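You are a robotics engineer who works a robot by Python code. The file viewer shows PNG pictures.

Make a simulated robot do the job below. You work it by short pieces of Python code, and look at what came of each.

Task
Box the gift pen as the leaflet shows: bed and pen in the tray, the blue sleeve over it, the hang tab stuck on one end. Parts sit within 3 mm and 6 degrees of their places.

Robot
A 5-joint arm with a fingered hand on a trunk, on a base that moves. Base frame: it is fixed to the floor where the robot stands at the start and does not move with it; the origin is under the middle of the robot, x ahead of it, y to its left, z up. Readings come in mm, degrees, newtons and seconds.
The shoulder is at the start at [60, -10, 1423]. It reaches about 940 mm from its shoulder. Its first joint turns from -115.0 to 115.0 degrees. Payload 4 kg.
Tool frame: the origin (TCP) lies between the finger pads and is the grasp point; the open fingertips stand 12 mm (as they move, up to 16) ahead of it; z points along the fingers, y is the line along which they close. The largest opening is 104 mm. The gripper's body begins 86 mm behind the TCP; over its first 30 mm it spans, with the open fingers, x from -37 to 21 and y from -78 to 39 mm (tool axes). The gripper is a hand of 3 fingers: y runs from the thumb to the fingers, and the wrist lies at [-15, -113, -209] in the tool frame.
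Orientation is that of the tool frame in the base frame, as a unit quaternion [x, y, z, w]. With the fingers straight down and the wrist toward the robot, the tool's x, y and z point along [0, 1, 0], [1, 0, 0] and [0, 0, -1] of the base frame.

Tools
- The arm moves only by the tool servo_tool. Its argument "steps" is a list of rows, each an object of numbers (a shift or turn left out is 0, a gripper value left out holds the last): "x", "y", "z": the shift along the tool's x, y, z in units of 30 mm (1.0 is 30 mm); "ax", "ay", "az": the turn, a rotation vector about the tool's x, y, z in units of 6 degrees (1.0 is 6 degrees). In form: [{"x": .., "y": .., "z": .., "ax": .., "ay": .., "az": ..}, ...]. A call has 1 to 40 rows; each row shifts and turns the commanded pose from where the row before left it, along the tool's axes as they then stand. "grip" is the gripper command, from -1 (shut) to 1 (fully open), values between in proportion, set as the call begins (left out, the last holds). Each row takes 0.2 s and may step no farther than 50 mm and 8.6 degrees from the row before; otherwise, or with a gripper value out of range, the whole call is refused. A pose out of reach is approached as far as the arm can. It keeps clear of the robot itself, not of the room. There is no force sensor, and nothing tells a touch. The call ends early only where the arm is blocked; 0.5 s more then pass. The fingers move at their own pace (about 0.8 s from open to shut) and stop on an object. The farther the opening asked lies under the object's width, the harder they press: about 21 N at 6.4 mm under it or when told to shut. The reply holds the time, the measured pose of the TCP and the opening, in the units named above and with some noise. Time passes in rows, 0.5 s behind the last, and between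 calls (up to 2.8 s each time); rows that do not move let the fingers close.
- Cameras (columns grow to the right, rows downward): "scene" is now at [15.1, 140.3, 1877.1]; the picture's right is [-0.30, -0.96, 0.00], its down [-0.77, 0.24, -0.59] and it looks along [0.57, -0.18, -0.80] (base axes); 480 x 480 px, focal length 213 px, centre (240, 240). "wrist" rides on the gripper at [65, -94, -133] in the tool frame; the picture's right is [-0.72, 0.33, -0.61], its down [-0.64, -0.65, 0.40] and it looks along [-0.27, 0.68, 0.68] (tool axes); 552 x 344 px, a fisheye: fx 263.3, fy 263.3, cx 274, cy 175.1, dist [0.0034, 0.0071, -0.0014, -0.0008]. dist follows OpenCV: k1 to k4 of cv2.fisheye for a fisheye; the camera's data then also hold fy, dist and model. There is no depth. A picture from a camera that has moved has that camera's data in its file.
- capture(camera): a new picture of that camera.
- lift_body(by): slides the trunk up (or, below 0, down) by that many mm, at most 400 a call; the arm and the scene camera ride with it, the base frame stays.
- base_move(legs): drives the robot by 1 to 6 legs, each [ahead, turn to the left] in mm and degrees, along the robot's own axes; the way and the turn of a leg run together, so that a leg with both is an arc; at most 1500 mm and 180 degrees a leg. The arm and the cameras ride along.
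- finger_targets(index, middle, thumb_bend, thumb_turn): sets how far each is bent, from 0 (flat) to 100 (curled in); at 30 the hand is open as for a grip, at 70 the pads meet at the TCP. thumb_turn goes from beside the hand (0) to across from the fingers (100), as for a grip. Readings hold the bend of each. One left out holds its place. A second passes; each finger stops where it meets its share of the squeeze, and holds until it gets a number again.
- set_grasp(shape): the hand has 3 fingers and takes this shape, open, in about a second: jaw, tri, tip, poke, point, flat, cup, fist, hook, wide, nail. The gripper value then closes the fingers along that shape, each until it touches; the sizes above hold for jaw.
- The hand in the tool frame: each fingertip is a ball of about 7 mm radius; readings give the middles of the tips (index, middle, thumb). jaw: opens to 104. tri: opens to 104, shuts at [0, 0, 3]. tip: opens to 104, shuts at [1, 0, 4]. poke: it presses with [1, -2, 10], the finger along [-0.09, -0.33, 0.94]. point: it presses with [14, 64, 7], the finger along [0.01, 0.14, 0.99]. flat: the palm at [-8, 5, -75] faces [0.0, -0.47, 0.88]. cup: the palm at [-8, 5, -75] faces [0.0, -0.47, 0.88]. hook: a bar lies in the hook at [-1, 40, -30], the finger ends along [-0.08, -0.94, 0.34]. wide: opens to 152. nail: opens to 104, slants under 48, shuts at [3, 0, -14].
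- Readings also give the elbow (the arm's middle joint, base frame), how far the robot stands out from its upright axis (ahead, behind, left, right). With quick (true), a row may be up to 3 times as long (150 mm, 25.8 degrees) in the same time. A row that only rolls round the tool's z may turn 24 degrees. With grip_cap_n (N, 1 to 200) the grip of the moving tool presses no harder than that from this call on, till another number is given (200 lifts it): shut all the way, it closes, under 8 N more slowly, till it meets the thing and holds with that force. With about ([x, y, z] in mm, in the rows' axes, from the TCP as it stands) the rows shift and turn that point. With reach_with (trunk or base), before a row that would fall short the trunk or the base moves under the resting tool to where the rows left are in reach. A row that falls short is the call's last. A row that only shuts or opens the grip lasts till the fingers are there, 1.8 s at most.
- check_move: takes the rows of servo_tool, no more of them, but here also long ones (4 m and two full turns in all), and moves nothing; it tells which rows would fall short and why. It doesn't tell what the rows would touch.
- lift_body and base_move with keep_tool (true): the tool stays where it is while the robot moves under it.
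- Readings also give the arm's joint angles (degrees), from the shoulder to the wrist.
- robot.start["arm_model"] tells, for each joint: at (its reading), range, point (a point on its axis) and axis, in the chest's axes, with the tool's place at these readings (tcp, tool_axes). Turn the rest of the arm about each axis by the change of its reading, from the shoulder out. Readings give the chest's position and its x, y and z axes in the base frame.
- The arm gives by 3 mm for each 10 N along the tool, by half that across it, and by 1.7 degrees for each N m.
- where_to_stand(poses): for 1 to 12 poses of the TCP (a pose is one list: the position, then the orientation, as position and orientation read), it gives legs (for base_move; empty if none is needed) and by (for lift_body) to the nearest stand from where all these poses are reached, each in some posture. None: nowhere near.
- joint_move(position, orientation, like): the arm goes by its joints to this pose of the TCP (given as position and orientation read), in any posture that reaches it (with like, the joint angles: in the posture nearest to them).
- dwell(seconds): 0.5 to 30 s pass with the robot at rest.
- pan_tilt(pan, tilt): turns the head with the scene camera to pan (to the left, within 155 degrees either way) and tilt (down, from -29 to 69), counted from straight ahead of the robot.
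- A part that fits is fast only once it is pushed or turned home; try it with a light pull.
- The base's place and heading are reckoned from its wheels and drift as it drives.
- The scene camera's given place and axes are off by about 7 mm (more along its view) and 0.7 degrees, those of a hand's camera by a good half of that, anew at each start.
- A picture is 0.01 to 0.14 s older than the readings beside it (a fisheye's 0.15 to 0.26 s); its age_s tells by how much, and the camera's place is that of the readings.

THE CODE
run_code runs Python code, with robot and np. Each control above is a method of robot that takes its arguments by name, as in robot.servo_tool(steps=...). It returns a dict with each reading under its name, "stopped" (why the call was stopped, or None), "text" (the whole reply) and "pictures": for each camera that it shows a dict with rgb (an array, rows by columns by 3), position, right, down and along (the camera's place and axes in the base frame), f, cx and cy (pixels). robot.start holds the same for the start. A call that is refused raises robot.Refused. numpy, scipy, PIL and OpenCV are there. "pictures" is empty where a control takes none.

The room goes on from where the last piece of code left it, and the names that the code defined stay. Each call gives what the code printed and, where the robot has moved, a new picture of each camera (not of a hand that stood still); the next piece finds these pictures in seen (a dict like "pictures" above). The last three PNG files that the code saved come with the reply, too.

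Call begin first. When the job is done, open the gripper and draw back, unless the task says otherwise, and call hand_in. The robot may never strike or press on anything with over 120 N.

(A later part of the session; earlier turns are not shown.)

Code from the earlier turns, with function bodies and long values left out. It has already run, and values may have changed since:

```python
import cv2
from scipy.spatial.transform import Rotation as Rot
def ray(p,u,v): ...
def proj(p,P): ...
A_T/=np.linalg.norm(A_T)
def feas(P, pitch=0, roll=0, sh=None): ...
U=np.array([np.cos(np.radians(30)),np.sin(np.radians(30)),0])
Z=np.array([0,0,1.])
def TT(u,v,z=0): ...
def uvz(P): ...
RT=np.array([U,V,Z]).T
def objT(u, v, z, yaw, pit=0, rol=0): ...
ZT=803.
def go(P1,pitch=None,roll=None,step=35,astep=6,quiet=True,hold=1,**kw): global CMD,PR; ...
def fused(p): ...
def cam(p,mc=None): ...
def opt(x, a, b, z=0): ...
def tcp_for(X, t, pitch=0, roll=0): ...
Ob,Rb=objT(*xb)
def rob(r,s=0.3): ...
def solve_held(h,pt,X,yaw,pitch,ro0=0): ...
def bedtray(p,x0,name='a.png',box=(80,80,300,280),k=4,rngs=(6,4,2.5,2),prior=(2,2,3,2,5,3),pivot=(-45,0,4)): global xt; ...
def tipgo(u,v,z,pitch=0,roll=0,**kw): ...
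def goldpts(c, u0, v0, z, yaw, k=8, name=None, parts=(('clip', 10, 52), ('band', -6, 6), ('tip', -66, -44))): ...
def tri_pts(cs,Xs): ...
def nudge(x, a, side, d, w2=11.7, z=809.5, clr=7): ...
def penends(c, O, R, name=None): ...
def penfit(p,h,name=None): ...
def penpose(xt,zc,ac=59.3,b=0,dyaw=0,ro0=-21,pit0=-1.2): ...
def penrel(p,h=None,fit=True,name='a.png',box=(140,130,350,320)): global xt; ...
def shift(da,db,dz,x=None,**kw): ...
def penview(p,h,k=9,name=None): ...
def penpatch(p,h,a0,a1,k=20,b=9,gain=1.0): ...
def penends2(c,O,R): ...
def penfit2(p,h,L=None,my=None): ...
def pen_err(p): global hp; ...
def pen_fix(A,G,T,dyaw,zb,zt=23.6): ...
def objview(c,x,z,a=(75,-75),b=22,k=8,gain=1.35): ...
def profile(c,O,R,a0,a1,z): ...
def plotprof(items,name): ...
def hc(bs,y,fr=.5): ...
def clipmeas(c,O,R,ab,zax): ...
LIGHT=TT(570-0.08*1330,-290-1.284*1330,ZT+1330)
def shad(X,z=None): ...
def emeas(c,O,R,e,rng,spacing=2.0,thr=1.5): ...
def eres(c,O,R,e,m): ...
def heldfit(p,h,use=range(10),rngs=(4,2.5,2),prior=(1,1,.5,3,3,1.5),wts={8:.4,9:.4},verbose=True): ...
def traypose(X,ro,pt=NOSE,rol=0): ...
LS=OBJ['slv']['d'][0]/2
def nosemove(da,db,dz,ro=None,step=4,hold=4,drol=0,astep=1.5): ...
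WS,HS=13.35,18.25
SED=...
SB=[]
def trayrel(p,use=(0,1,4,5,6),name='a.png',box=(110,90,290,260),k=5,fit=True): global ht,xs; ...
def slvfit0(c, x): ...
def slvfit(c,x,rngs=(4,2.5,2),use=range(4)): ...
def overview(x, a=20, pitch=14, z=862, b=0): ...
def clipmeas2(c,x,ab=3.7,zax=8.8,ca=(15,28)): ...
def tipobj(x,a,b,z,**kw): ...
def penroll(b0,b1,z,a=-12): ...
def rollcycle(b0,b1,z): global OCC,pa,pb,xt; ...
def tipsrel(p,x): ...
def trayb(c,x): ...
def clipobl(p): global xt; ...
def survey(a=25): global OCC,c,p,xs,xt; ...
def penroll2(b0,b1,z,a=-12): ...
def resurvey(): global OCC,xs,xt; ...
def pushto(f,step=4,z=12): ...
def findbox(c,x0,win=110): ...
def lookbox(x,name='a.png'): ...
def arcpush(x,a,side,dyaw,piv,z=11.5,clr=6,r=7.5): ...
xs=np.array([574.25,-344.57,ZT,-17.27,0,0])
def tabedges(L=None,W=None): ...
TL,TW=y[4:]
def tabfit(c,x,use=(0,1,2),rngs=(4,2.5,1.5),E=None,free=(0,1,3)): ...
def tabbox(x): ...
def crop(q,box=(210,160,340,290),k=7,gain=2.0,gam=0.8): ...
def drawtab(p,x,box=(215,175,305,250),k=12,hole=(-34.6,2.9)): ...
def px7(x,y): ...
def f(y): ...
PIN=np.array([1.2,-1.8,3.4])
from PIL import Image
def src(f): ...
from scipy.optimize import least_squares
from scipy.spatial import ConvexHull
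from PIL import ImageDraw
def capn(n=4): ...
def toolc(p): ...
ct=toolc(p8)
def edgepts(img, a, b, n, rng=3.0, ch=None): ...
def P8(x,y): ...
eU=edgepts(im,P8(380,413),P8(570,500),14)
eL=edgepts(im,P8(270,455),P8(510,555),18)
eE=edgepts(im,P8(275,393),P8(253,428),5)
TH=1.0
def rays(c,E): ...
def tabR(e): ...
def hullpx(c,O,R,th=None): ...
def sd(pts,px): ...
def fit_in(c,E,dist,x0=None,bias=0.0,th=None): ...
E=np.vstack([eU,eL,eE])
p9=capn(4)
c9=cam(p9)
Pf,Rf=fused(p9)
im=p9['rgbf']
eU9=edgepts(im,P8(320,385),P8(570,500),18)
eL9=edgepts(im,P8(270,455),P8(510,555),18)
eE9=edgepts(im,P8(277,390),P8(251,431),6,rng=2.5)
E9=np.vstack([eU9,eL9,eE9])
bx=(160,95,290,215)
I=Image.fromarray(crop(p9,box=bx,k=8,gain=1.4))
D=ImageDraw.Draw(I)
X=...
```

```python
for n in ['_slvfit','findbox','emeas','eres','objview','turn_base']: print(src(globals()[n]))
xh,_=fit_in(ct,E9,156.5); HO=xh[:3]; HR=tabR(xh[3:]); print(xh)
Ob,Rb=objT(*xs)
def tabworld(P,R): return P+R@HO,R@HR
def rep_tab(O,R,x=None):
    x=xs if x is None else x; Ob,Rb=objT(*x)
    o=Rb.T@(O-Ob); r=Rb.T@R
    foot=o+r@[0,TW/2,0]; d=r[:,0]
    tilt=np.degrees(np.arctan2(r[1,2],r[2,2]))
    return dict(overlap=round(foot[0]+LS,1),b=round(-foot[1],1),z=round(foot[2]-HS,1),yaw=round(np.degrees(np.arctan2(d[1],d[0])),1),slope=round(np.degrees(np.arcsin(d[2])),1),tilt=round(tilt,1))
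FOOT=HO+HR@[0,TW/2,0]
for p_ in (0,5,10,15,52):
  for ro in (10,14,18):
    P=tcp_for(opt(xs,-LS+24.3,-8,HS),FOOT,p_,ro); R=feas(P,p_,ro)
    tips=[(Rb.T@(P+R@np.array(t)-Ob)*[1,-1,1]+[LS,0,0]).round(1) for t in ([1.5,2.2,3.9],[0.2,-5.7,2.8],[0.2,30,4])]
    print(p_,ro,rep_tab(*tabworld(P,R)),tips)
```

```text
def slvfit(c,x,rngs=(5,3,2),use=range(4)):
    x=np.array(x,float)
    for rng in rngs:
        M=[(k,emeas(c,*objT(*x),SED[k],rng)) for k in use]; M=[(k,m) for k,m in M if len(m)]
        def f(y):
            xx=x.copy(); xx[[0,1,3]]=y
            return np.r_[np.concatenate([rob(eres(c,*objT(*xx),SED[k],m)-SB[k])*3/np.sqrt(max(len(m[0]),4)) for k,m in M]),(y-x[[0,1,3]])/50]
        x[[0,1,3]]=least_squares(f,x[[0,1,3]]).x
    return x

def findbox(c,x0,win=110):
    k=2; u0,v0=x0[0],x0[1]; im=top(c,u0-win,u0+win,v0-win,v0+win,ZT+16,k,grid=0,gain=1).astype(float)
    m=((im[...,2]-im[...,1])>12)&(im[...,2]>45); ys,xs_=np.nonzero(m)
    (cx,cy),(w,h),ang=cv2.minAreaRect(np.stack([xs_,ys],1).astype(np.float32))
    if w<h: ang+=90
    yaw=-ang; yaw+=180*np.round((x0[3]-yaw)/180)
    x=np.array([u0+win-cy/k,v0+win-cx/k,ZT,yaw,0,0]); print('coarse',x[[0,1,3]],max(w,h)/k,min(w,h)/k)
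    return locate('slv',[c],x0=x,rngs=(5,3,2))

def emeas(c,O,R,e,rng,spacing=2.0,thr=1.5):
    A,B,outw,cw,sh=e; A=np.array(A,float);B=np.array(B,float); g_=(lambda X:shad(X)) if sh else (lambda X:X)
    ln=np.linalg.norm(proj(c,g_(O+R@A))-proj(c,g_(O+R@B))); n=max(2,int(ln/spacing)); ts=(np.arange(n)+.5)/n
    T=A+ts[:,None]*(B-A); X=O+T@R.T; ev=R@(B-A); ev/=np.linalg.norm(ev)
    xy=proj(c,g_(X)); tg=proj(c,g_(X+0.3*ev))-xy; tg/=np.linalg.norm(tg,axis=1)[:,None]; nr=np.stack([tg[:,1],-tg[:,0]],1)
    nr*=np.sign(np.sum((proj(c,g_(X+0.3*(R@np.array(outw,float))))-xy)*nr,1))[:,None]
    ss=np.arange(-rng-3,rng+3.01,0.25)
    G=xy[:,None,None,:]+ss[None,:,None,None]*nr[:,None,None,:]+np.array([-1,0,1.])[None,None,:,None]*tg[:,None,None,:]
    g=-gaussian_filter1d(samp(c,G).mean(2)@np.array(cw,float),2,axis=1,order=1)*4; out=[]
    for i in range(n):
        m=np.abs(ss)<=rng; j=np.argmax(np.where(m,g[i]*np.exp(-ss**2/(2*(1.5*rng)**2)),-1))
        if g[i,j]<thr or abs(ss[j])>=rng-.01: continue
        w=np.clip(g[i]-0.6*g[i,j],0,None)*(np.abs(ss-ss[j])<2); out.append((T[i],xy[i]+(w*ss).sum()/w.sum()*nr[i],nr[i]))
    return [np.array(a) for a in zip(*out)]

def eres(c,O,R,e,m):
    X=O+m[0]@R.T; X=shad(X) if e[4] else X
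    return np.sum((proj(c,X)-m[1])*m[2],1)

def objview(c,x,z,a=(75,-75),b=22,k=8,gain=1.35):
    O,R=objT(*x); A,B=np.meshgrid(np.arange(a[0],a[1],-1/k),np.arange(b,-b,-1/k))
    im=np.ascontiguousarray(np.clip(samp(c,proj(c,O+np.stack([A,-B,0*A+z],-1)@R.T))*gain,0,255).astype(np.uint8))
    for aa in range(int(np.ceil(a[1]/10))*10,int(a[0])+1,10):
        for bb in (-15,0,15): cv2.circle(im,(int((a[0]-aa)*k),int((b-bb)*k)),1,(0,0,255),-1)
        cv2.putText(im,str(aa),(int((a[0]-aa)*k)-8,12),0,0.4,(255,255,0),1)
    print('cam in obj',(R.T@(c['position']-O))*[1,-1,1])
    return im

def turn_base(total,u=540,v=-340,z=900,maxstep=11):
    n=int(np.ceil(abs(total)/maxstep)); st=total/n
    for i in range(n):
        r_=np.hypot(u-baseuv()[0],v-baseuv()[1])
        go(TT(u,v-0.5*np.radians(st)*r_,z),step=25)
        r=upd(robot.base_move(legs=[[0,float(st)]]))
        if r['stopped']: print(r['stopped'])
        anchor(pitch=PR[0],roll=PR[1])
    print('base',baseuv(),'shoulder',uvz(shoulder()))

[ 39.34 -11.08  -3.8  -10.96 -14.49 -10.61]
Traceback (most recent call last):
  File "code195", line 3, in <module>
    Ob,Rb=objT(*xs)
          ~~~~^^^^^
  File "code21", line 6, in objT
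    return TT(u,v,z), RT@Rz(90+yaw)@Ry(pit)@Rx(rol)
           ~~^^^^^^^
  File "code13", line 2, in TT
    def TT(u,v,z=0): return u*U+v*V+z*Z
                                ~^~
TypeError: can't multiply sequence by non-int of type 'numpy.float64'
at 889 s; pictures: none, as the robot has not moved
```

```python
V=np.cross(Z,U); print(U,V,Z,RT)
# which globals do my helpers use?
import types
used=set()
for k,f_ in list(globals().items()):
    if isinstance(f_,types.FunctionType) and f_.__globals__ is globals():
        def names(co):
            s=set(co.co_names)
            for c_ in co.co_consts:
                if isinstance(c_,types.CodeType): s|=names(c_)
            return s
        used|={n for n in names(f_.__code__) if n in globals() and not callable(globals()[n]) and not isinstance(globals()[n],types.ModuleType)}
print(sorted(used))
Ob,Rb=objT(*xs)
def tabworld(P,R): return P+R@HO,R@HR
def rep_tab(O,R,x=None):
    x=xs if x is None else x; Ob,Rb=objT(*x)
    o=Rb.T@(O-Ob); r=Rb.T@R
    foot=o+r@[0,TW/2,0]; d=r[:,0]
    tilt=np.degrees(np.arctan2(r[1,2],r[2,2]))
    return {k:round(float(v),1) for k,v in dict(overlap=foot[0]+LS,b=-foot[1],z=foot[2]-HS,yaw=np.degrees(np.arctan2(d[1],d[0])),slope=np.degrees(np.arcsin(d[2])),tilt=tilt).items()}
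FOOT=HO+HR@[0,TW/2,0]
for p_ in (0,5,10,15,52):
  for ro in (10,14,18):
    P_=tcp_for(opt(xs,-LS+24.3,-8,HS),FOOT,p_,ro); R_=feas(P_,p_,ro)
    tips=[(Rb.T@(P_+R_@np.array(t)-Ob)*[1,-1,1]+[LS,0,0]).round(1) for t in ([1.5,2.2,3.9],[0.2,-5.7,2.8],[0.2,30,4])]
    print(p_,ro,rep_tab(*tabworld(P_,R_)),tips)
```

```text
[0.87 0.5  0.  ] [-0.5   0.87  0.  ] [0. 0. 1.] [[ 0.87 -0.5   0.  ]
 [ 0.5   0.87  0.  ]
 [ 0.    0.    1.  ]]
['AM', 'A_T', 'BE2', 'BI', 'BIAS', 'BIASN', 'BL', 'CMD', 'CR_T', 'C_T', 'DV', 'E0', 'E1', 'EB', 'EDG', 'H', 'HP', 'HS', 'HT', 'HX', 'L2', 'LIGHT', 'LOG', 'LP2', 'LPEN', 'LS', 'LT', 'Lc', 'Ln', 'MC', 'MIDY', 'MIDZ', 'NK', 'NOSE', 'OBJ', 'OBS', 'OCC', 'Ob', 'P00', 'PR', 'R0', 'REL', 'RG', 'RT', 'Rb', 'Rt', 'S1', 'S2', 'SB', 'SED', 'T', 'TE', 'TH', 'TL', 'TW', 'U', 'V', 'VIEWS', 'W0', 'W2', 'W2_', 'WS', 'WT', 'W_T', 'Z', 'ZT', 'c', 'd', 'e0', 'hb', 'hp', 'ht', 'im', 'keys', 'last', 'p', 'pa', 'pb', 'pi', 'px', 'robot', 'tp', 'x', 'xs', 'xt']
0 10 {'overlap': 24.3, 'b': -8.0, 'z': 0.0, 'yaw': -0.5, 'slope': -8.5, 'tilt': 101.2} [array([-13.3,  -3.8,  14. ]), array([-13.1, -11.8,  15. ]), array([-20. ,  23.3,  13.5])]
0 14 {'overlap': 24.3, 'b': -8.0, 'z': -0.0, 'yaw': -4.0, 'slope': -6.1, 'tilt': 101.3} [array([-13.3,  -6. ,  12.4]), array([-12.6, -14. ,  13.4]), array([-21.5,  20.5,  11.7])]
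0 18 {'overlap': 24.3, 'b': -8.0, 'z': 0.0, 'yaw': -7.4, 'slope': -3.7, 'tilt': 101.4} [array([-13. ,  -8.2,  10.8]), array([-12. , -16.2,  11.9]), array([-22.9,  17.8,   9.8])]
5 10 {'overlap': 24.3, 'b': -8.0, 'z': 0.0, 'yaw': 0.2, 'slope': -8.2, 'tilt': 96.2} [array([-13.3,  -4.2,  13.4]), array([-13.1, -12.1,  15.1]), array([-19.9,  22.7,  10.6])]
5 14 {'overlap': 24.3, 'b': -8.0, 'z': -0.0, 'yaw': -3.4, 'slope': -6.1, 'tilt': 96.3} [array([-13.2,  -6.5,  12. ]), array([-12.6, -14.4,  13.8]), array([-21.5,  19.8,   9. ])]
5 18 {'overlap': 24.3, 'b': -8.0, 'z': -0.0, 'yaw': -7.1, 'slope': -4.0, 'tilt': 96.3} [array([-13. ,  -8.9,  10.7]), array([-12. , -16.7,  12.4]), array([-22.8,  16.9,   7.4])]
10 10 {'overlap': 24.3, 'b': -8.0, 'z': 0.0, 'yaw': 1.0, 'slope': -7.9, 'tilt': 91.2} [array([-13.2,  -4.6,  12.9]), array([-13.1, -12.3,  15.3]), array([-19.9,  21.9,   7.7])]
10 14 {'overlap': 24.3, 'b': -8.0, 'z': -0.0, 'yaw': -2.9, 'slope': -6.1, 'tilt': 91.3} [array([-13.2,  -7.1,  11.7]), array([-12.6, -14.8,  14.1]), array([-21.4,  18.9,   6.4])]
10 18 {'overlap': 24.3, 'b': -8.0, 'z': 0.0, 'yaw': -6.7, 'slope': -4.3, 'tilt': 91.3} [array([-12.9,  -9.6,  10.6]), array([-11.9, -17.2,  13. ]), array([-22.7,  15.9,   5. ])]
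15 10 {'overlap': 24.3, 'b': -8.0, 'z': 0.0, 'yaw': 1.6, 'slope': -7.5, 'tilt': 86.3} [array([-13.2,  -5.1,  12.5]), array([-13.1, -12.6,  15.5]), array([-19.8,  20.9,   5. ])]
15 14 {'overlap': 24.3, 'b': -8.0, 'z': 0.0, 'yaw': -2.4, 'slope': -6.0, 'tilt': 86.3} [array([-13.2,  -7.7,  11.5]), array([-12.6, -15.1,  14.5]), array([-21.4,  17.8,   3.8])]
15 18 {'overlap': 24.3, 'b': -8.0, 'z': -0.0, 'yaw': -6.3, 'slope': -4.5, 'tilt': 86.3} [array([-12.9, -10.2,  10.5]), array([-11.9, -17.7,  13.6]), array([-22.7,  14.6,   2.7])]
52 10 {'overlap': 24.3, 'b': -8.0, 'z': 0.0, 'yaw': 5.1, 'slope': -3.0, 'tilt': 49.4} [array([-12.9,  -9.6,  10.6]), array([-13. , -13.7,  17.5]), array([-19. ,   6.6, -11.3])]
52 14 {'overlap': 24.3, 'b': -8.0, 'z': -0.0, 'yaw': 1.0, 'slope': -4.1, 'tilt': 49.3} [array([-12.9, -12.3,  11.2]), array([-12.5, -16.4,  18.2]), array([-20.5,   3.4, -10.5])]
52 18 {'overlap': 24.3, 'b': -8.0, 'z': -0.0, 'yaw': -3.1, 'slope': -5.1, 'tilt': 49.1} [array([-12.6, -14.9,  11.9]), array([-11.8, -19. ,  18.9]), array([-21.7,   0.1,  -9.7])]
at 889 s; pictures: none, as the robot has not moved
```

```python
Xp=TT(496,-450,ZT+42)
r=go(tcp_for(Xp,PIN,7,12),7,12,step=10,astep=3,hold=1)
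r=go(tcp_for(opt(xs,-LS+24.3,-8,HS+9),FOOT,7,12),7,12,step=8,astep=3,hold=4)
p10=capn(3); c10=cam(p10)
print(r['stopped'],r['bend'],r['fingertips'])
print(SED)
Image.fromarray(crop(p10,box=(130,110,330,280),k=6,gain=1.5)).save('a.png')
```

```text
None [70.0, 96.0, 70.0, 100.0] [[1.0, 1.8, 4.0], [-9.1, -3.5, -51.2], [0.2, -5.7, 2.8]]
[((50, 13.35, 0), (-60, 13.35, 0), (0, 0, -1), (0, -1, 1), 0), ((50, -13.35, 18.25), (-60, -13.35, 18.25), (0, -1, 0), (0, -1, 1), 0), ((-44.6, -4.5, 18.25), (-44.6, 4.5, 18.25), (1, 0, 0), (0.1, 0.3, 0.6), 0), ((30, 6.4, 18.25), (-42, 6.4, 18.25), (0, -1, 0), (0.1, 0.3, 0.6), 0)]
at 896 s; pictures: scene, wrist, a.png
```

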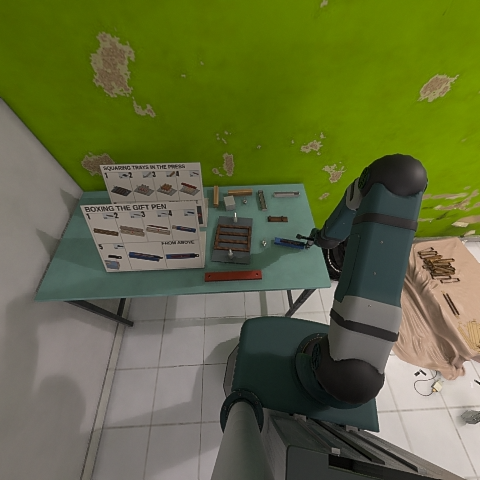

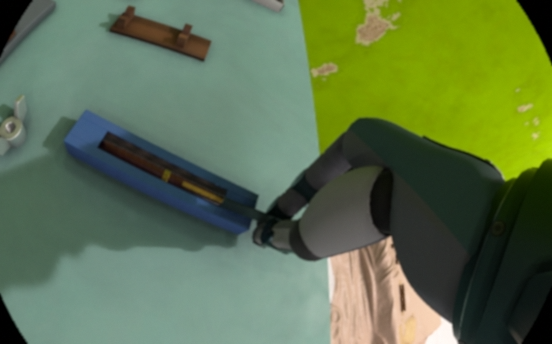

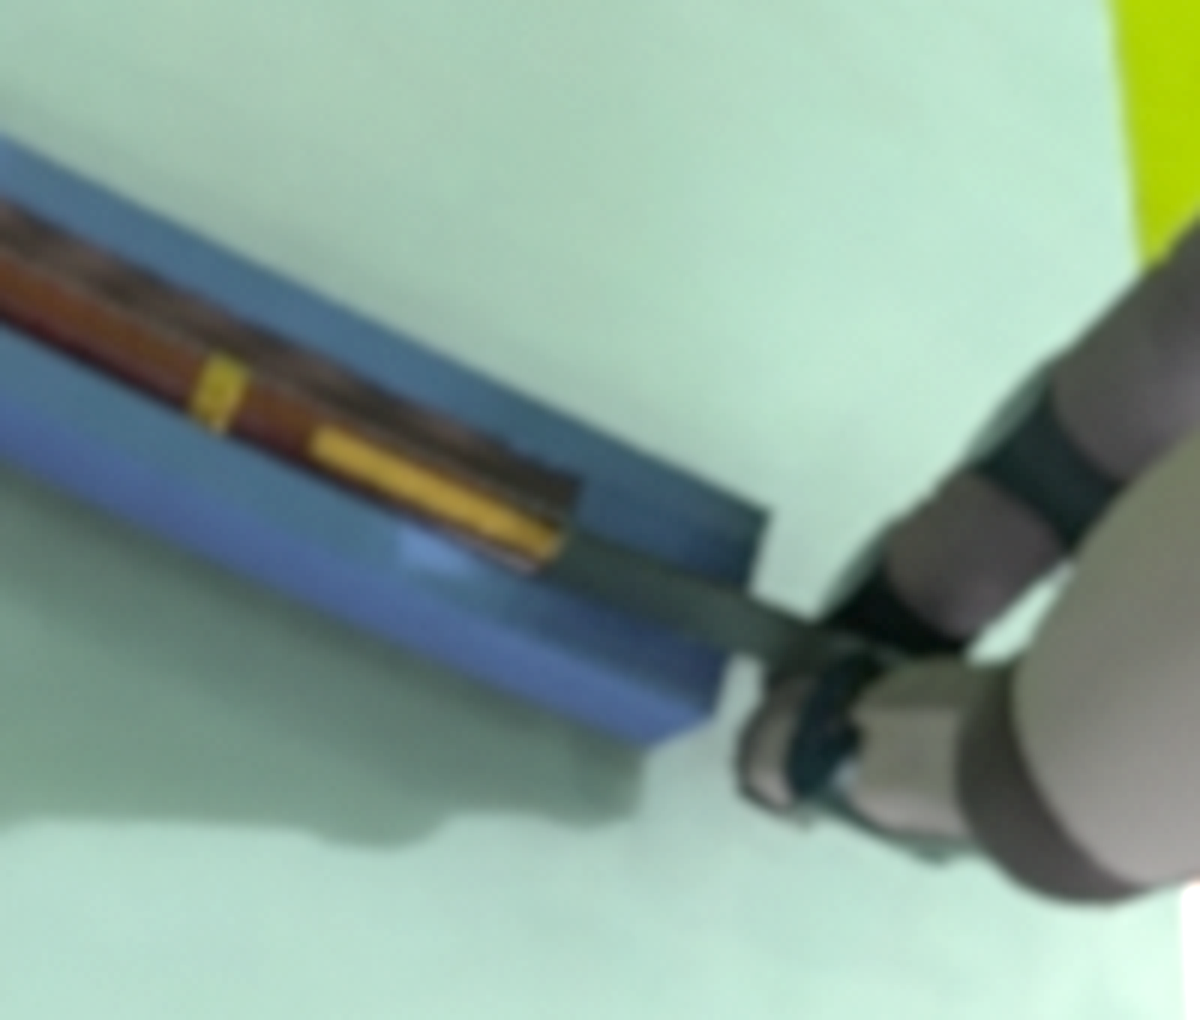

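```python
print(SB)
BED=[((50,13.35,0),(-62,13.35,0),(0,0,-1),(0,-1,1),0),
     ((58,-13.35,HS),(-64,-13.35,HS),(0,-1,0),(0,-1,1),0),
     ((-LS,-12,HS),(-LS,-5,HS),(-1,0,0),(0,-1,1),0),
     ((-LS,7,HS),(-LS,12,HS),(-1,0,0),(0,-1,1),0),
     ((LS,-11,HS),(LS,11,HS),(1,0,0),(0,-1,1),0),
     ((40,6.4,HS),(-12,6.4,HS),(0,-1,0),(0.1,0.3,0.6),0),
     ((-44.6,-5.5,HS),(-44.6,-2,HS),(1,0,0),(0.1,0.3,0.6),0)]
def boxfit(c,x,use=(0,1,2,3,4),free=(0,1,3),rngs=(4,2.5,1.5),show=True,bias=None):
    x=np.array(x,float); free=list(free)
    for rng in rngs:
        M=[(k,emeas(c,*objT(*x),BED[k],rng,spacing=1.5)) for k in use]; M=[(k,m) for k,m in M if len(m)]
        def f(y):
            xx=x.copy(); xx[free]=y
            return np.r_[np.concatenate([rob(eres(c,*objT(*xx),BED[k],m))*3/np.sqrt(max(len(m[0]),4)) for k,m in M]),(y-x[free])/50]
        x[free]=least_squares(f,x[free]).x
    if show:
        M=[(k,emeas(c,*objT(*x),BED[k],2.0,spacing=1.5)) for k in range(len(BED))]
        print('box',x.round(2),{k:(len(m[0]),round(float(np.median(eres(c,*objT(*x),BED[k],m))),2)) for k,m in M if len(m)})
    return x
def tabnow(p,x):
    Pf,Rf=fused(p); return rep_tab(*tabworld(Pf,Rf),x=x)
xa=boxfit(c10,xs); print(tabnow(p10,xa))
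xb=boxfit(c10,xa,free=(0,1,2,3)); print(tabnow(p10,xb))
def overlay(p,x,box=(190,170,290,250),k=11,name='a.png',tab=None,gain=1.6):
    c=cam(p); Pf,Rf=fused(p); I=Image.fromarray(crop(p,box=box,k=k,gain=gain)); D=ImageDraw.Draw(I)
    def ln(pts,col):
        pts=np.array(pts); q=np.vstack([np.linspace(a,b,8) for a,b in zip(pts[:-1],pts[1:])])
        D.line([tuple(w) for w in (proj(c,q)+0.5-box[:2])*k],fill=col)
    ln([opt(x,a,b,HS) for a,b in ((-20,WS),(-LS,WS),(-LS,-WS),(-20,-WS))],'cyan')
    ln([opt(x,a,b,HS) for a,b in ((-LS+22.4,-7.65),(-LS+22.4,7.65),(-LS-18.5,7.65),(-LS-18.5,-7.65),(-LS+22.4,-7.65))],'lime')
    if tab is not False:
        O_,R_=tabworld(Pf,Rf) if tab is None else tab
        ln([O_+R_@v for v in ([-36,TW/2,0],[0,TW/2,0],[0,-TW/2,0],[-36,-TW/2,0])],'red')
    I.save(name)
overlay(p10,xb)
```

```text
[np.float64(0.20315574633370634), np.float64(0.23154292957754002), np.float64(-0.19742232846736404), np.float64(0.5672867886902389)]
box [ 574.4  -344.    799.84  -17.44    0.      0.  ] {0: (106, 0.03), 1: (117, 0.02), 2: (6, 0.26), 3: (4, 0.08), 4: (21, 0.88), 5: (53, 0.42), 6: (3, 0.9)}
{'overlap': 24.9, 'b': -7.5, 'z': 6.4, 'yaw': -1.2, 'slope': -7.1, 'tilt': 94.4}
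box [ 574.73 -344.32  798.87  -17.45    0.      0.  ] {0: (105, -0.1), 1: (117, -0.12), 2: (6, 0.09), 3: (4, -0.15), 4: (20, 0.0), 5: (53, 0.45), 6: (3, 0.92)}
{'overlap': 25.1, 'b': -7.9, 'z': 7.3, 'yaw': -1.2, 'slope': -7.1, 'tilt': 94.4}
at 896 s; pictures: a.png
```

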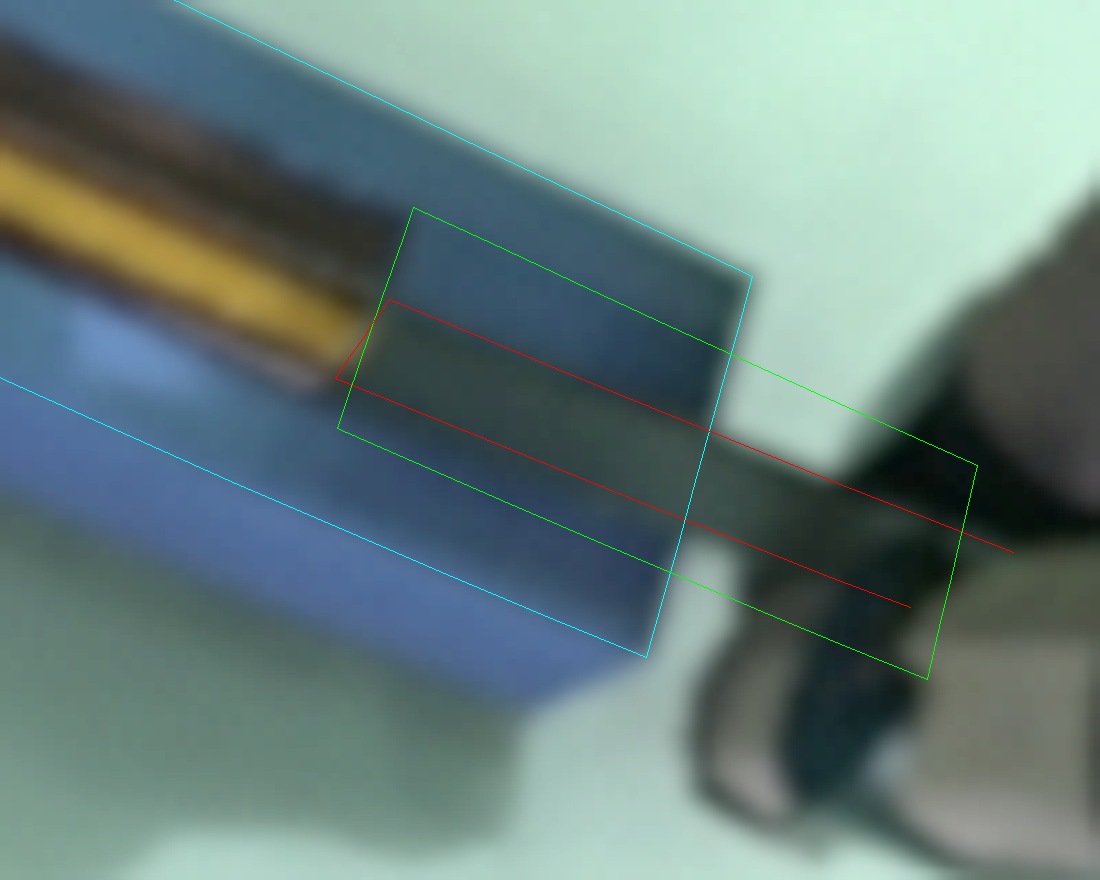

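```python
def tabmove(p):
    im_=p['rgbf']; out=[]
    hp_=hullpx(ct,HO,HR)
    a=edgepts(im_,(230,198.8),(244,204.5),8,rng=3,ch=(0,-1,1)); b=edgepts(im_,(226,208.0),(242,214.5),8,rng=3,ch=(0,-1,1))
    return round(float(np.mean(sd(a,hp_))),2),round(float(np.mean(sd(b,hp_))),2)
def stepd(da,db,dz,n=3,hold=3,ov=True):
    global pk,xk
    r=shift(da,db,dz,x=xs,hold=hold); pk=capn(n); xk=boxfit(cam(pk),xb,free=(0,1,2,3),show=False)
    print(r['stopped'],'tcp z',round(fused(pk)[0][2]-ZT,1),'box',xk[:4].round(1),tabnow(pk,xk),'edges',tabmove(pk),r['bend'])
    if ov: overlay(pk,xk)
print(tabmove(p10))
stepd(-0.6,0,-3); stepd(0,0,-2)
```

```text
(0.15, 0.47)
None tcp z 20.4 box [ 574.9 -344.2  798.9  -17.4] {'overlap': 25.2, 'b': -7.8, 'z': 4.8, 'yaw': -1.2, 'slope': -7.1, 'tilt': 94.4} edges (0.73, 0.34) [70.0, 96.0, 70.0, 100.0]
None tcp z 18.3 box [ 574.3 -344.3  798.5  -17.4] {'overlap': 25.3, 'b': -7.6, 'z': 3.1, 'yaw': -1.1, 'slope': -7.1, 'tilt': 94.4} edges (1.44, 0.39) [70.0, 96.0, 70.0, 100.0]
at 898 s; pictures: scene, wrist, a.png
```

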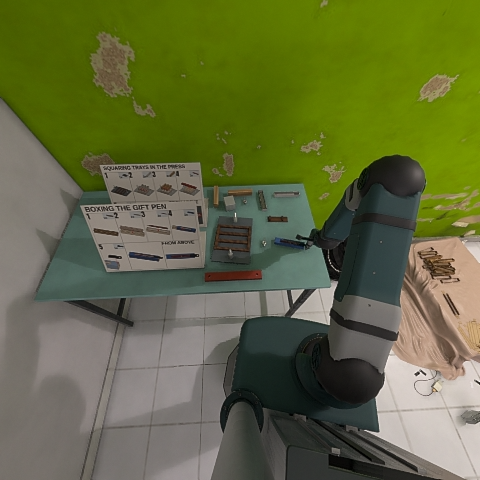

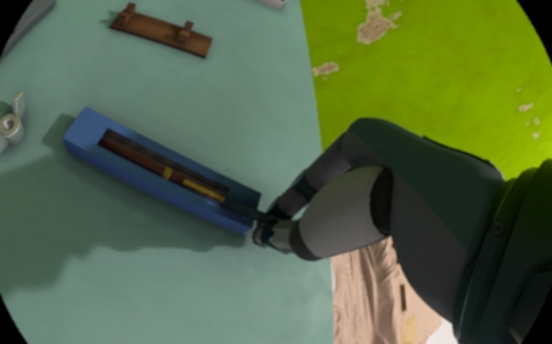

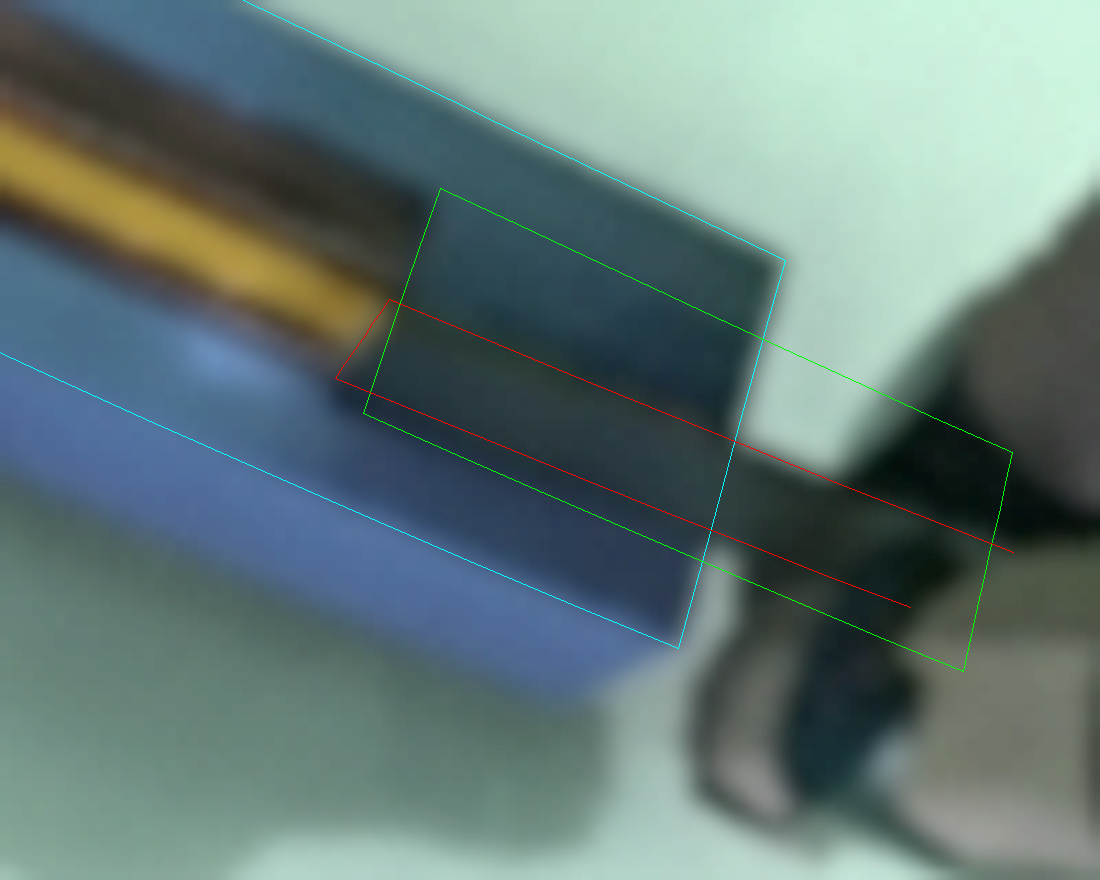

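```python
pprev=pk
stepd(-1.0,-0.4,-2,n=4)
def side(ps,box=(205,180,275,235),k=8,gain=3.2,name='b.png'):
    ims=[crop(q,box=box,k=k,gain=gain,gam=1.0) for q in ps]
    while len(ims)%2: ims.append(ims[0]*0)
    Image.fromarray(np.vstack([np.hstack(ims[i:i+2]) for i in range(0,len(ims),2)])).save(name)
side([pprev,pk])
```

```text
None tcp z 17.0 box [ 574.5 -344.9  799.1  -17.4] {'overlap': 24.2, 'b': -8.5, 'z': 1.1, 'yaw': -1.2, 'slope': -7.2, 'tilt': 94.5} edges (-1.31, -0.41) [70.0, 96.0, 70.0, 100.0]
at 899 s; pictures: scene, wrist, a.png, b.png
```

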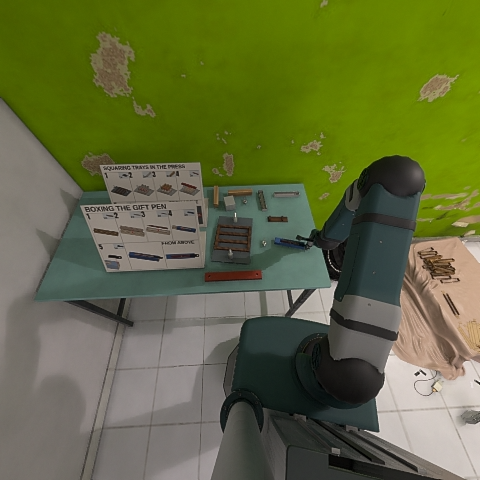

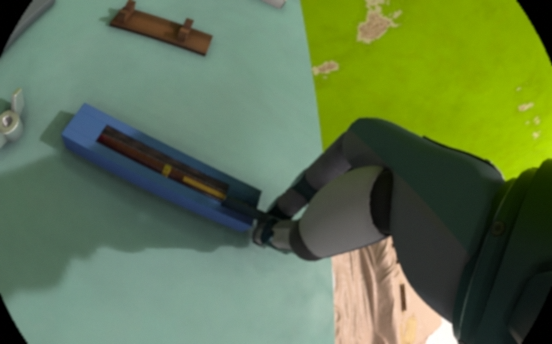

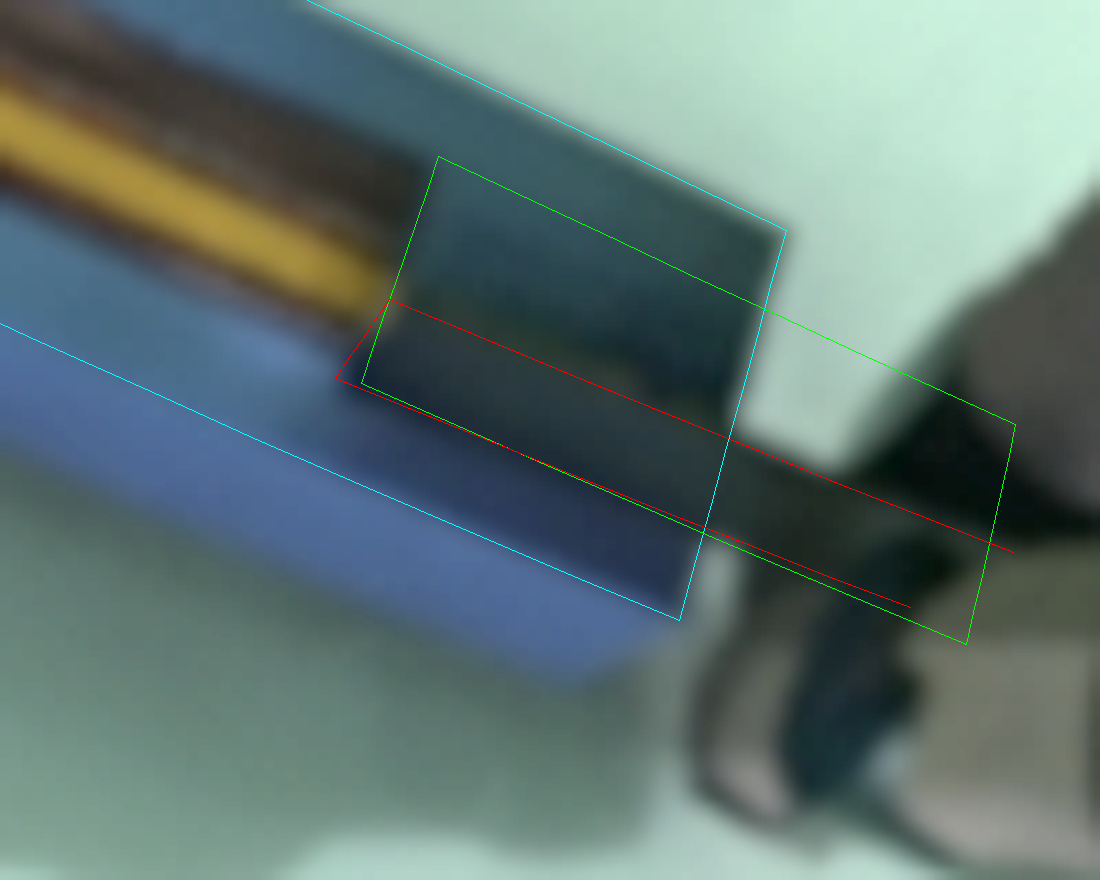

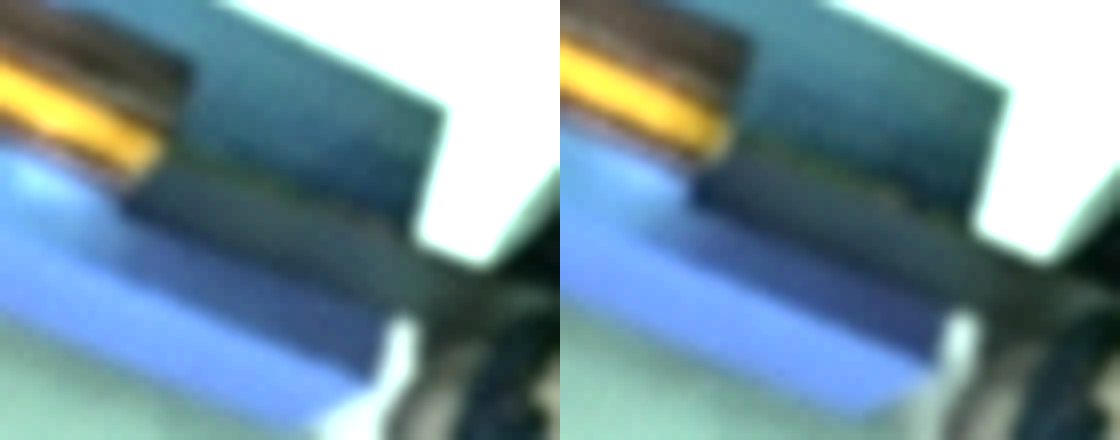

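```python
def tabmove(p):
    im_=p['rgbf']; hp_=hullpx(ct,HO,HR)
    a=edgepts(im_,(258.5,210.5),(262,212),5,rng=2.5)
    return sd(a,hp_).round(2)
for q in (p9,p10,pprev,pk): print(tabmove(q))
pA=pk
stepd(0,0.3,-1,n=4); pB=pk
stepd(0,0,-1,n=4); pC=pk
side([pprev,pA,pB,pC])
```

```text
[-0.08 -0.14 -0.16 -0.18 -0.2 ]
[0.21 0.24 0.21 0.17 0.16]
[0.15 0.16 0.14 0.12 0.12]
[0.8  0.75 0.72 0.7  0.66]
None tcp z 15.5 box [ 574.3 -344.2  798.8  -17.4] {'overlap': 24.5, 'b': -7.4, 'z': -0.1, 'yaw': -1.2, 'slope': -7.1, 'tilt': 94.4} edges [0.72 0.66 0.66 0.65 0.6 ] [70.0, 96.0, 70.0, 100.0]
None tcp z 14.4 box [ 574.5 -344.7  799.   -17.4] {'overlap': 23.8, 'b': -7.1, 'z': -1.4, 'yaw': -1.2, 'slope': -7.2, 'tilt': 94.5} edges [0.9  0.84 0.8  0.79 0.79] [70.0, 96.0, 70.0, 100.0]
at 900 s; pictures: scene, wrist, a.png, b.png
```

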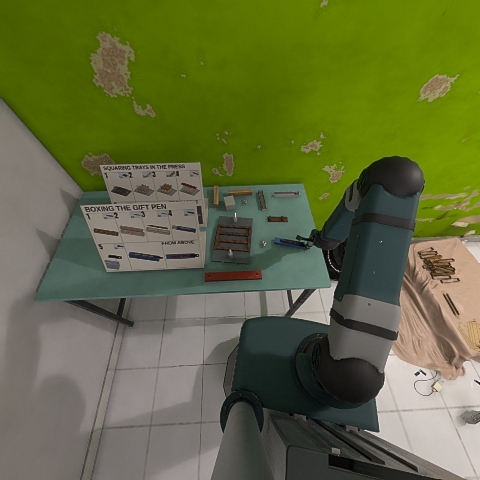

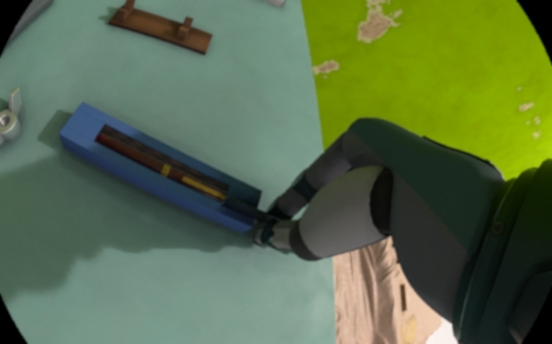

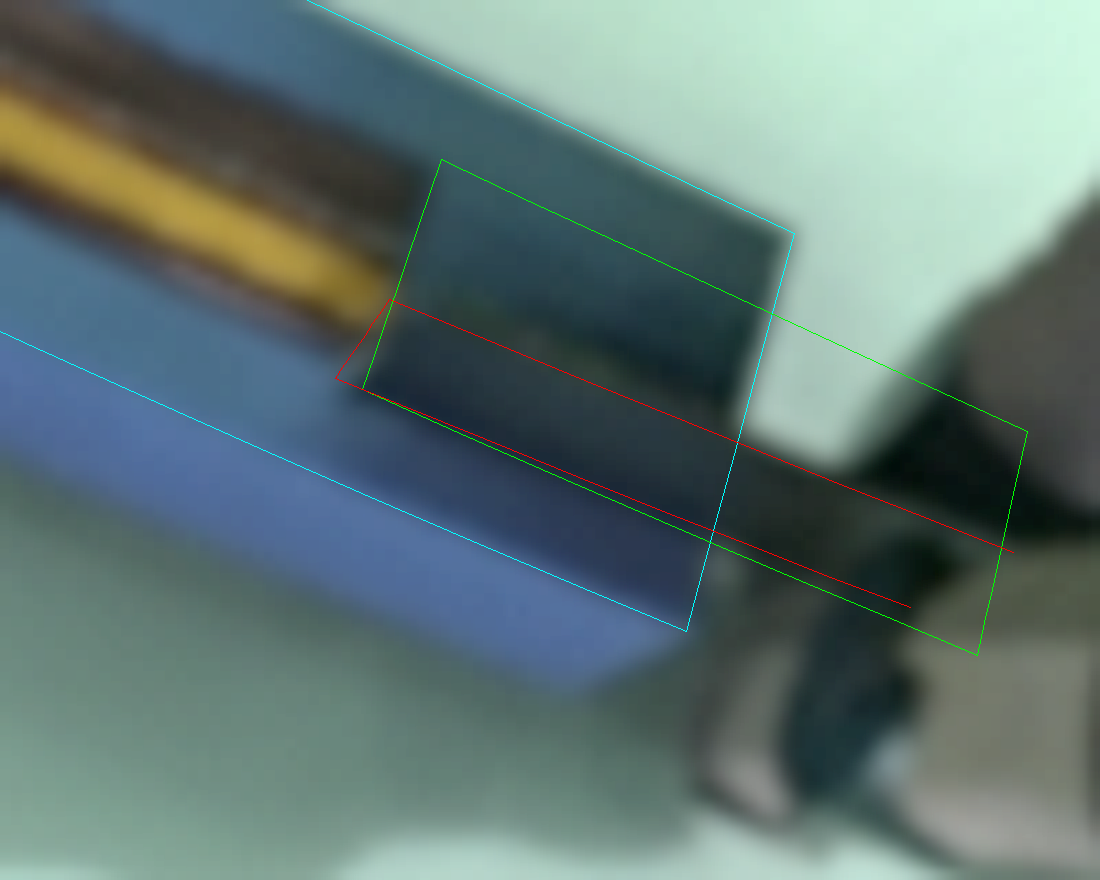

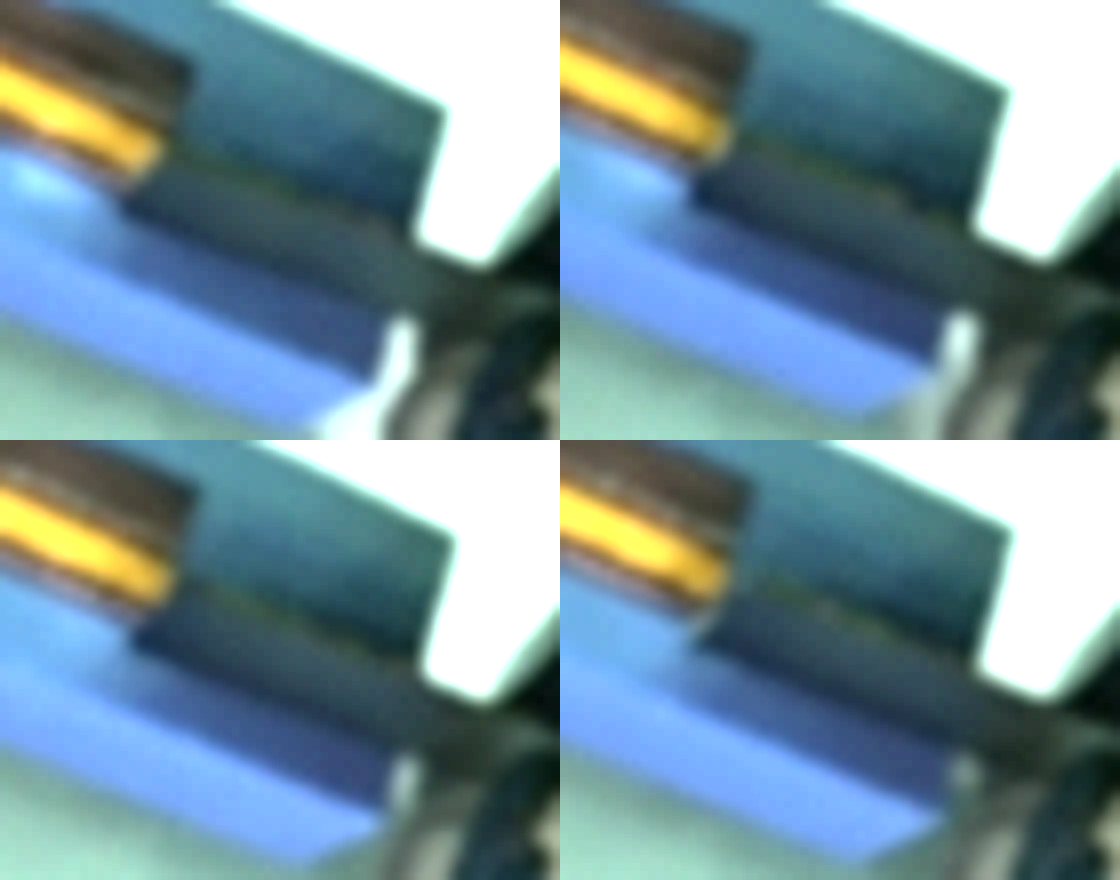

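```python
pC=capn(6)
def ovl2(p,box=(208,185,248,218),k=14,gain=3.5):
    c=cam(p); x=boxfit(c,xb,use=(0,1,2,4),free=(0,1,2,3)); Pf,Rf=fused(p)
    q=dict(p); q['rgb']=p['rgb']
    a=p['rgbf'][box[1]:box[3],box[0]:box[2]]; a=cv2.resize(a.astype(np.float32),None,fx=k,fy=k,interpolation=cv2.INTER_CUBIC)
    I=Image.fromarray(np.clip(a*gain,0,255).astype(np.uint8)); D=ImageDraw.Draw(I)
    for aa in (18,20,22,24,26,28):
        for bb in (-11,-9,-7):
            w=(proj(c,opt(x,-LS+aa,bb,HS))+0.5-box[:2])*k; D.ellipse([w[0]-1.5,w[1]-1.5,w[0]+1.5,w[1]+1.5],fill='yellow' if (aa,bb)!=(22,-9) else 'red')
    O_,R_=tabworld(Pf,Rf)
    for v in ([0,TW/2,TH],[0,-TW/2,TH],[0,-TW/2,0]):
        w=(proj(c,O_+R_@v)+0.5-box[:2])*k; D.ellipse([w[0]-2,w[1]-2,w[0]+2,w[1]+2],fill='white')
    print(tabnow(p,x))
    return np.array(I)
Image.fromarray(np.vstack([np.hstack([ovl2(pprev),ovl2(pA)]),np.hstack([ovl2(pB),ovl2(pC)])])).save('a.png')
```

```text
box [ 574.31 -344.27  798.58  -17.4     0.      0.  ] {0: (108, -0.06), 1: (119, -0.07), 2: (6, 0.04), 3: (4, 0.13), 4: (21, -0.03), 5: (54, 0.48), 6: (3, 0.75)}
{'overlap': 25.3, 'b': -7.6, 'z': 3.0, 'yaw': -1.1, 'slope': -7.1, 'tilt': 94.4}
box [ 574.64 -344.85  798.96  -17.43    0.      0.  ] {0: (108, -0.12), 1: (120, -0.11), 2: (6, -0.04), 3: (4, -0.47), 4: (21, -0.07), 5: (55, 0.54), 6: (3, 0.95)}
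{'overlap': 24.1, 'b': -8.5, 'z': 1.3, 'yaw': -1.2, 'slope': -7.2, 'tilt': 94.5}
box [ 574.53 -344.06  798.5   -17.47    0.      0.  ] {0: (109, -0.14), 1: (121, -0.16), 2: (6, 0.14), 3: (4, -0.7), 4: (21, -0.01), 5: (55, 0.51), 6: (3, 0.93)}
{'overlap': 24.3, 'b': -7.5, 'z': 0.2, 'yaw': -1.2, 'slope': -7.1, 'tilt': 94.4}
box [ 574.8  -344.51  798.58  -17.41    0.      0.  ] {0: (110, -0.11), 1: (122, -0.13), 2: (6, 0.06), 3: (4, -0.79), 4: (21, -0.02), 5: (55, 0.56), 6: (3, 0.96)}
{'overlap': 23.6, 'b': -7.3, 'z': -0.9, 'yaw': -1.2, 'slope': -7.2, 'tilt': 94.5}
at 900 s; pictures: a.png
```

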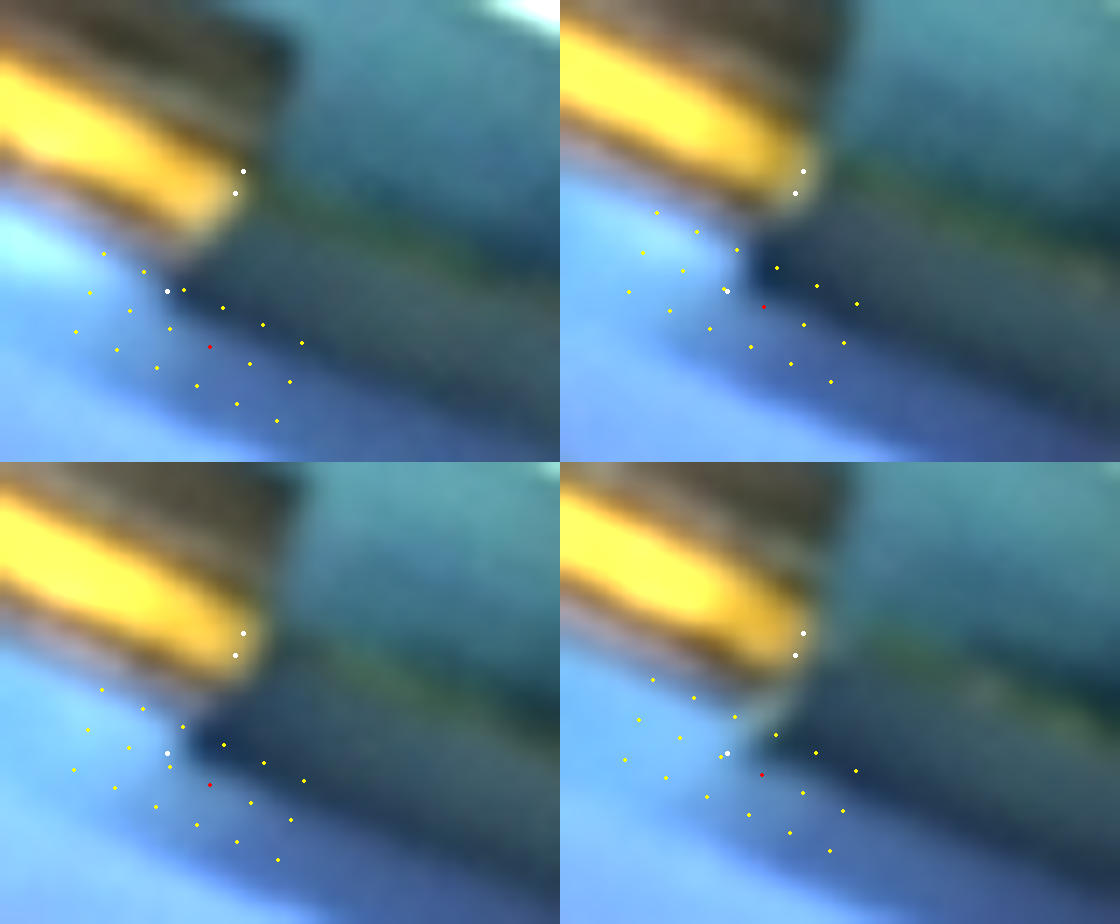

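```python
stepd(1.3,-0.3,0,n=5,ov=False); pD=pk
Image.fromarray(np.hstack([ovl2(pC),ovl2(pD)])).save('a.png')
```

```text
None tcp z 14.2 box [ 574.  -344.5  799.   -17.4] {'overlap': 25.7, 'b': -8.4, 'z': -1.5, 'yaw': -1.2, 'slope': -7.1, 'tilt': 94.4} edges [1.14 0.97 0.9  0.89 0.88] [70.0, 96.0, 70.0, 100.0]
box [ 574.8  -344.51  798.57  -17.41    0.      0.  ] {0: (110, -0.11), 1: (122, -0.13), 2: (6, 0.06), 3: (4, -0.79), 4: (21, -0.02), 5: (55, 0.56), 6: (3, 0.96)}
{'overlap': 23.6, 'b': -7.3, 'z': -0.9, 'yaw': -1.2, 'slope': -7.2, 'tilt': 94.5}
box [ 574.13 -344.46  798.77  -17.42    0.      0.  ] {0: (110, -0.07), 1: (121, -0.08), 2: (6, -0.01), 3: (3, -0.68), 4: (21, -0.03), 5: (55, 0.5), 6: (3, 0.3)}
{'overlap': 25.5, 'b': -8.4, 'z': -1.3, 'yaw': -1.1, 'slope': -7.1, 'tilt': 94.4}
at 901 s; pictures: scene, wrist, a.png
```

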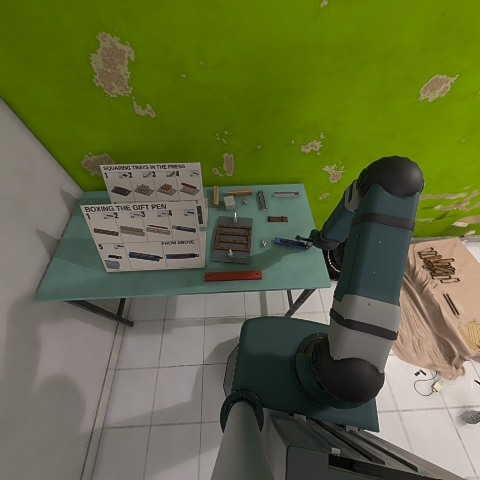

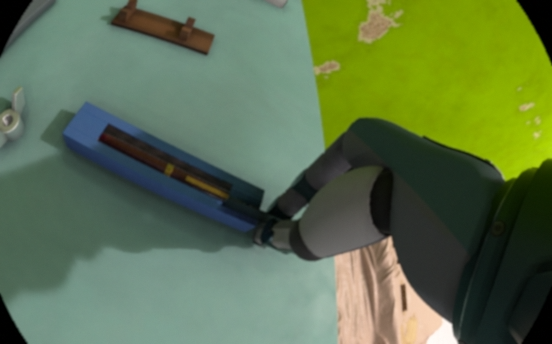

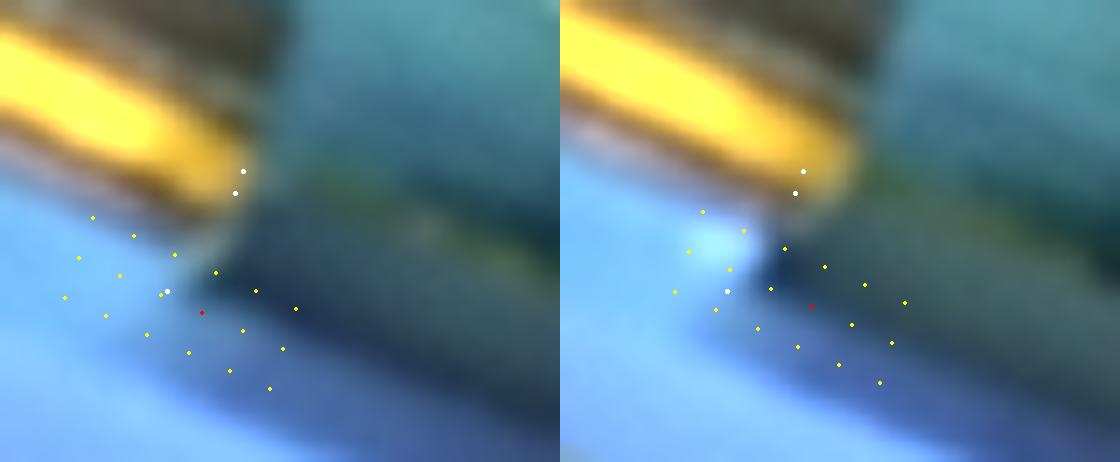

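```python
stepd(-0.6,0.0,0,n=5,ov=False); pE=pk
Image.fromarray(np.hstack([ovl2(pD),ovl2(pE)])).save('a.png')
overlay(pE,xk,name='b.png',gain=2.2)
```

```text
None tcp z 14.5 box [ 574.1 -344.7  799.   -17.3] {'overlap': 24.7, 'b': -8.2, 'z': -1.3, 'yaw': -1.2, 'slope': -7.1, 'tilt': 94.4} edges [0.98 0.88 0.81 0.8  0.78] [70.0, 96.0, 70.0, 100.0]
box [ 574.13 -344.46  798.77  -17.42    0.      0.  ] {0: (110, -0.07), 1: (121, -0.08), 2: (6, -0.01), 3: (3, -0.68), 4: (21, -0.03), 5: (55, 0.5), 6: (3, 0.3)}
{'overlap': 25.5, 'b': -8.4, 'z': -1.3, 'yaw': -1.1, 'slope': -7.1, 'tilt': 94.4}
box [ 574.23 -344.6   798.82  -17.43    0.      0.  ] {0: (110, -0.1), 1: (121, -0.14), 2: (6, 0.07), 3: (3, -0.59), 4: (21, -0.02), 5: (55, 0.5), 6: (3, 0.61)}
{'overlap': 24.6, 'b': -8.2, 'z': -1.1, 'yaw': -1.2, 'slope': -7.1, 'tilt': 94.4}
at 902 s; pictures: scene, wrist, a.png, b.png
```

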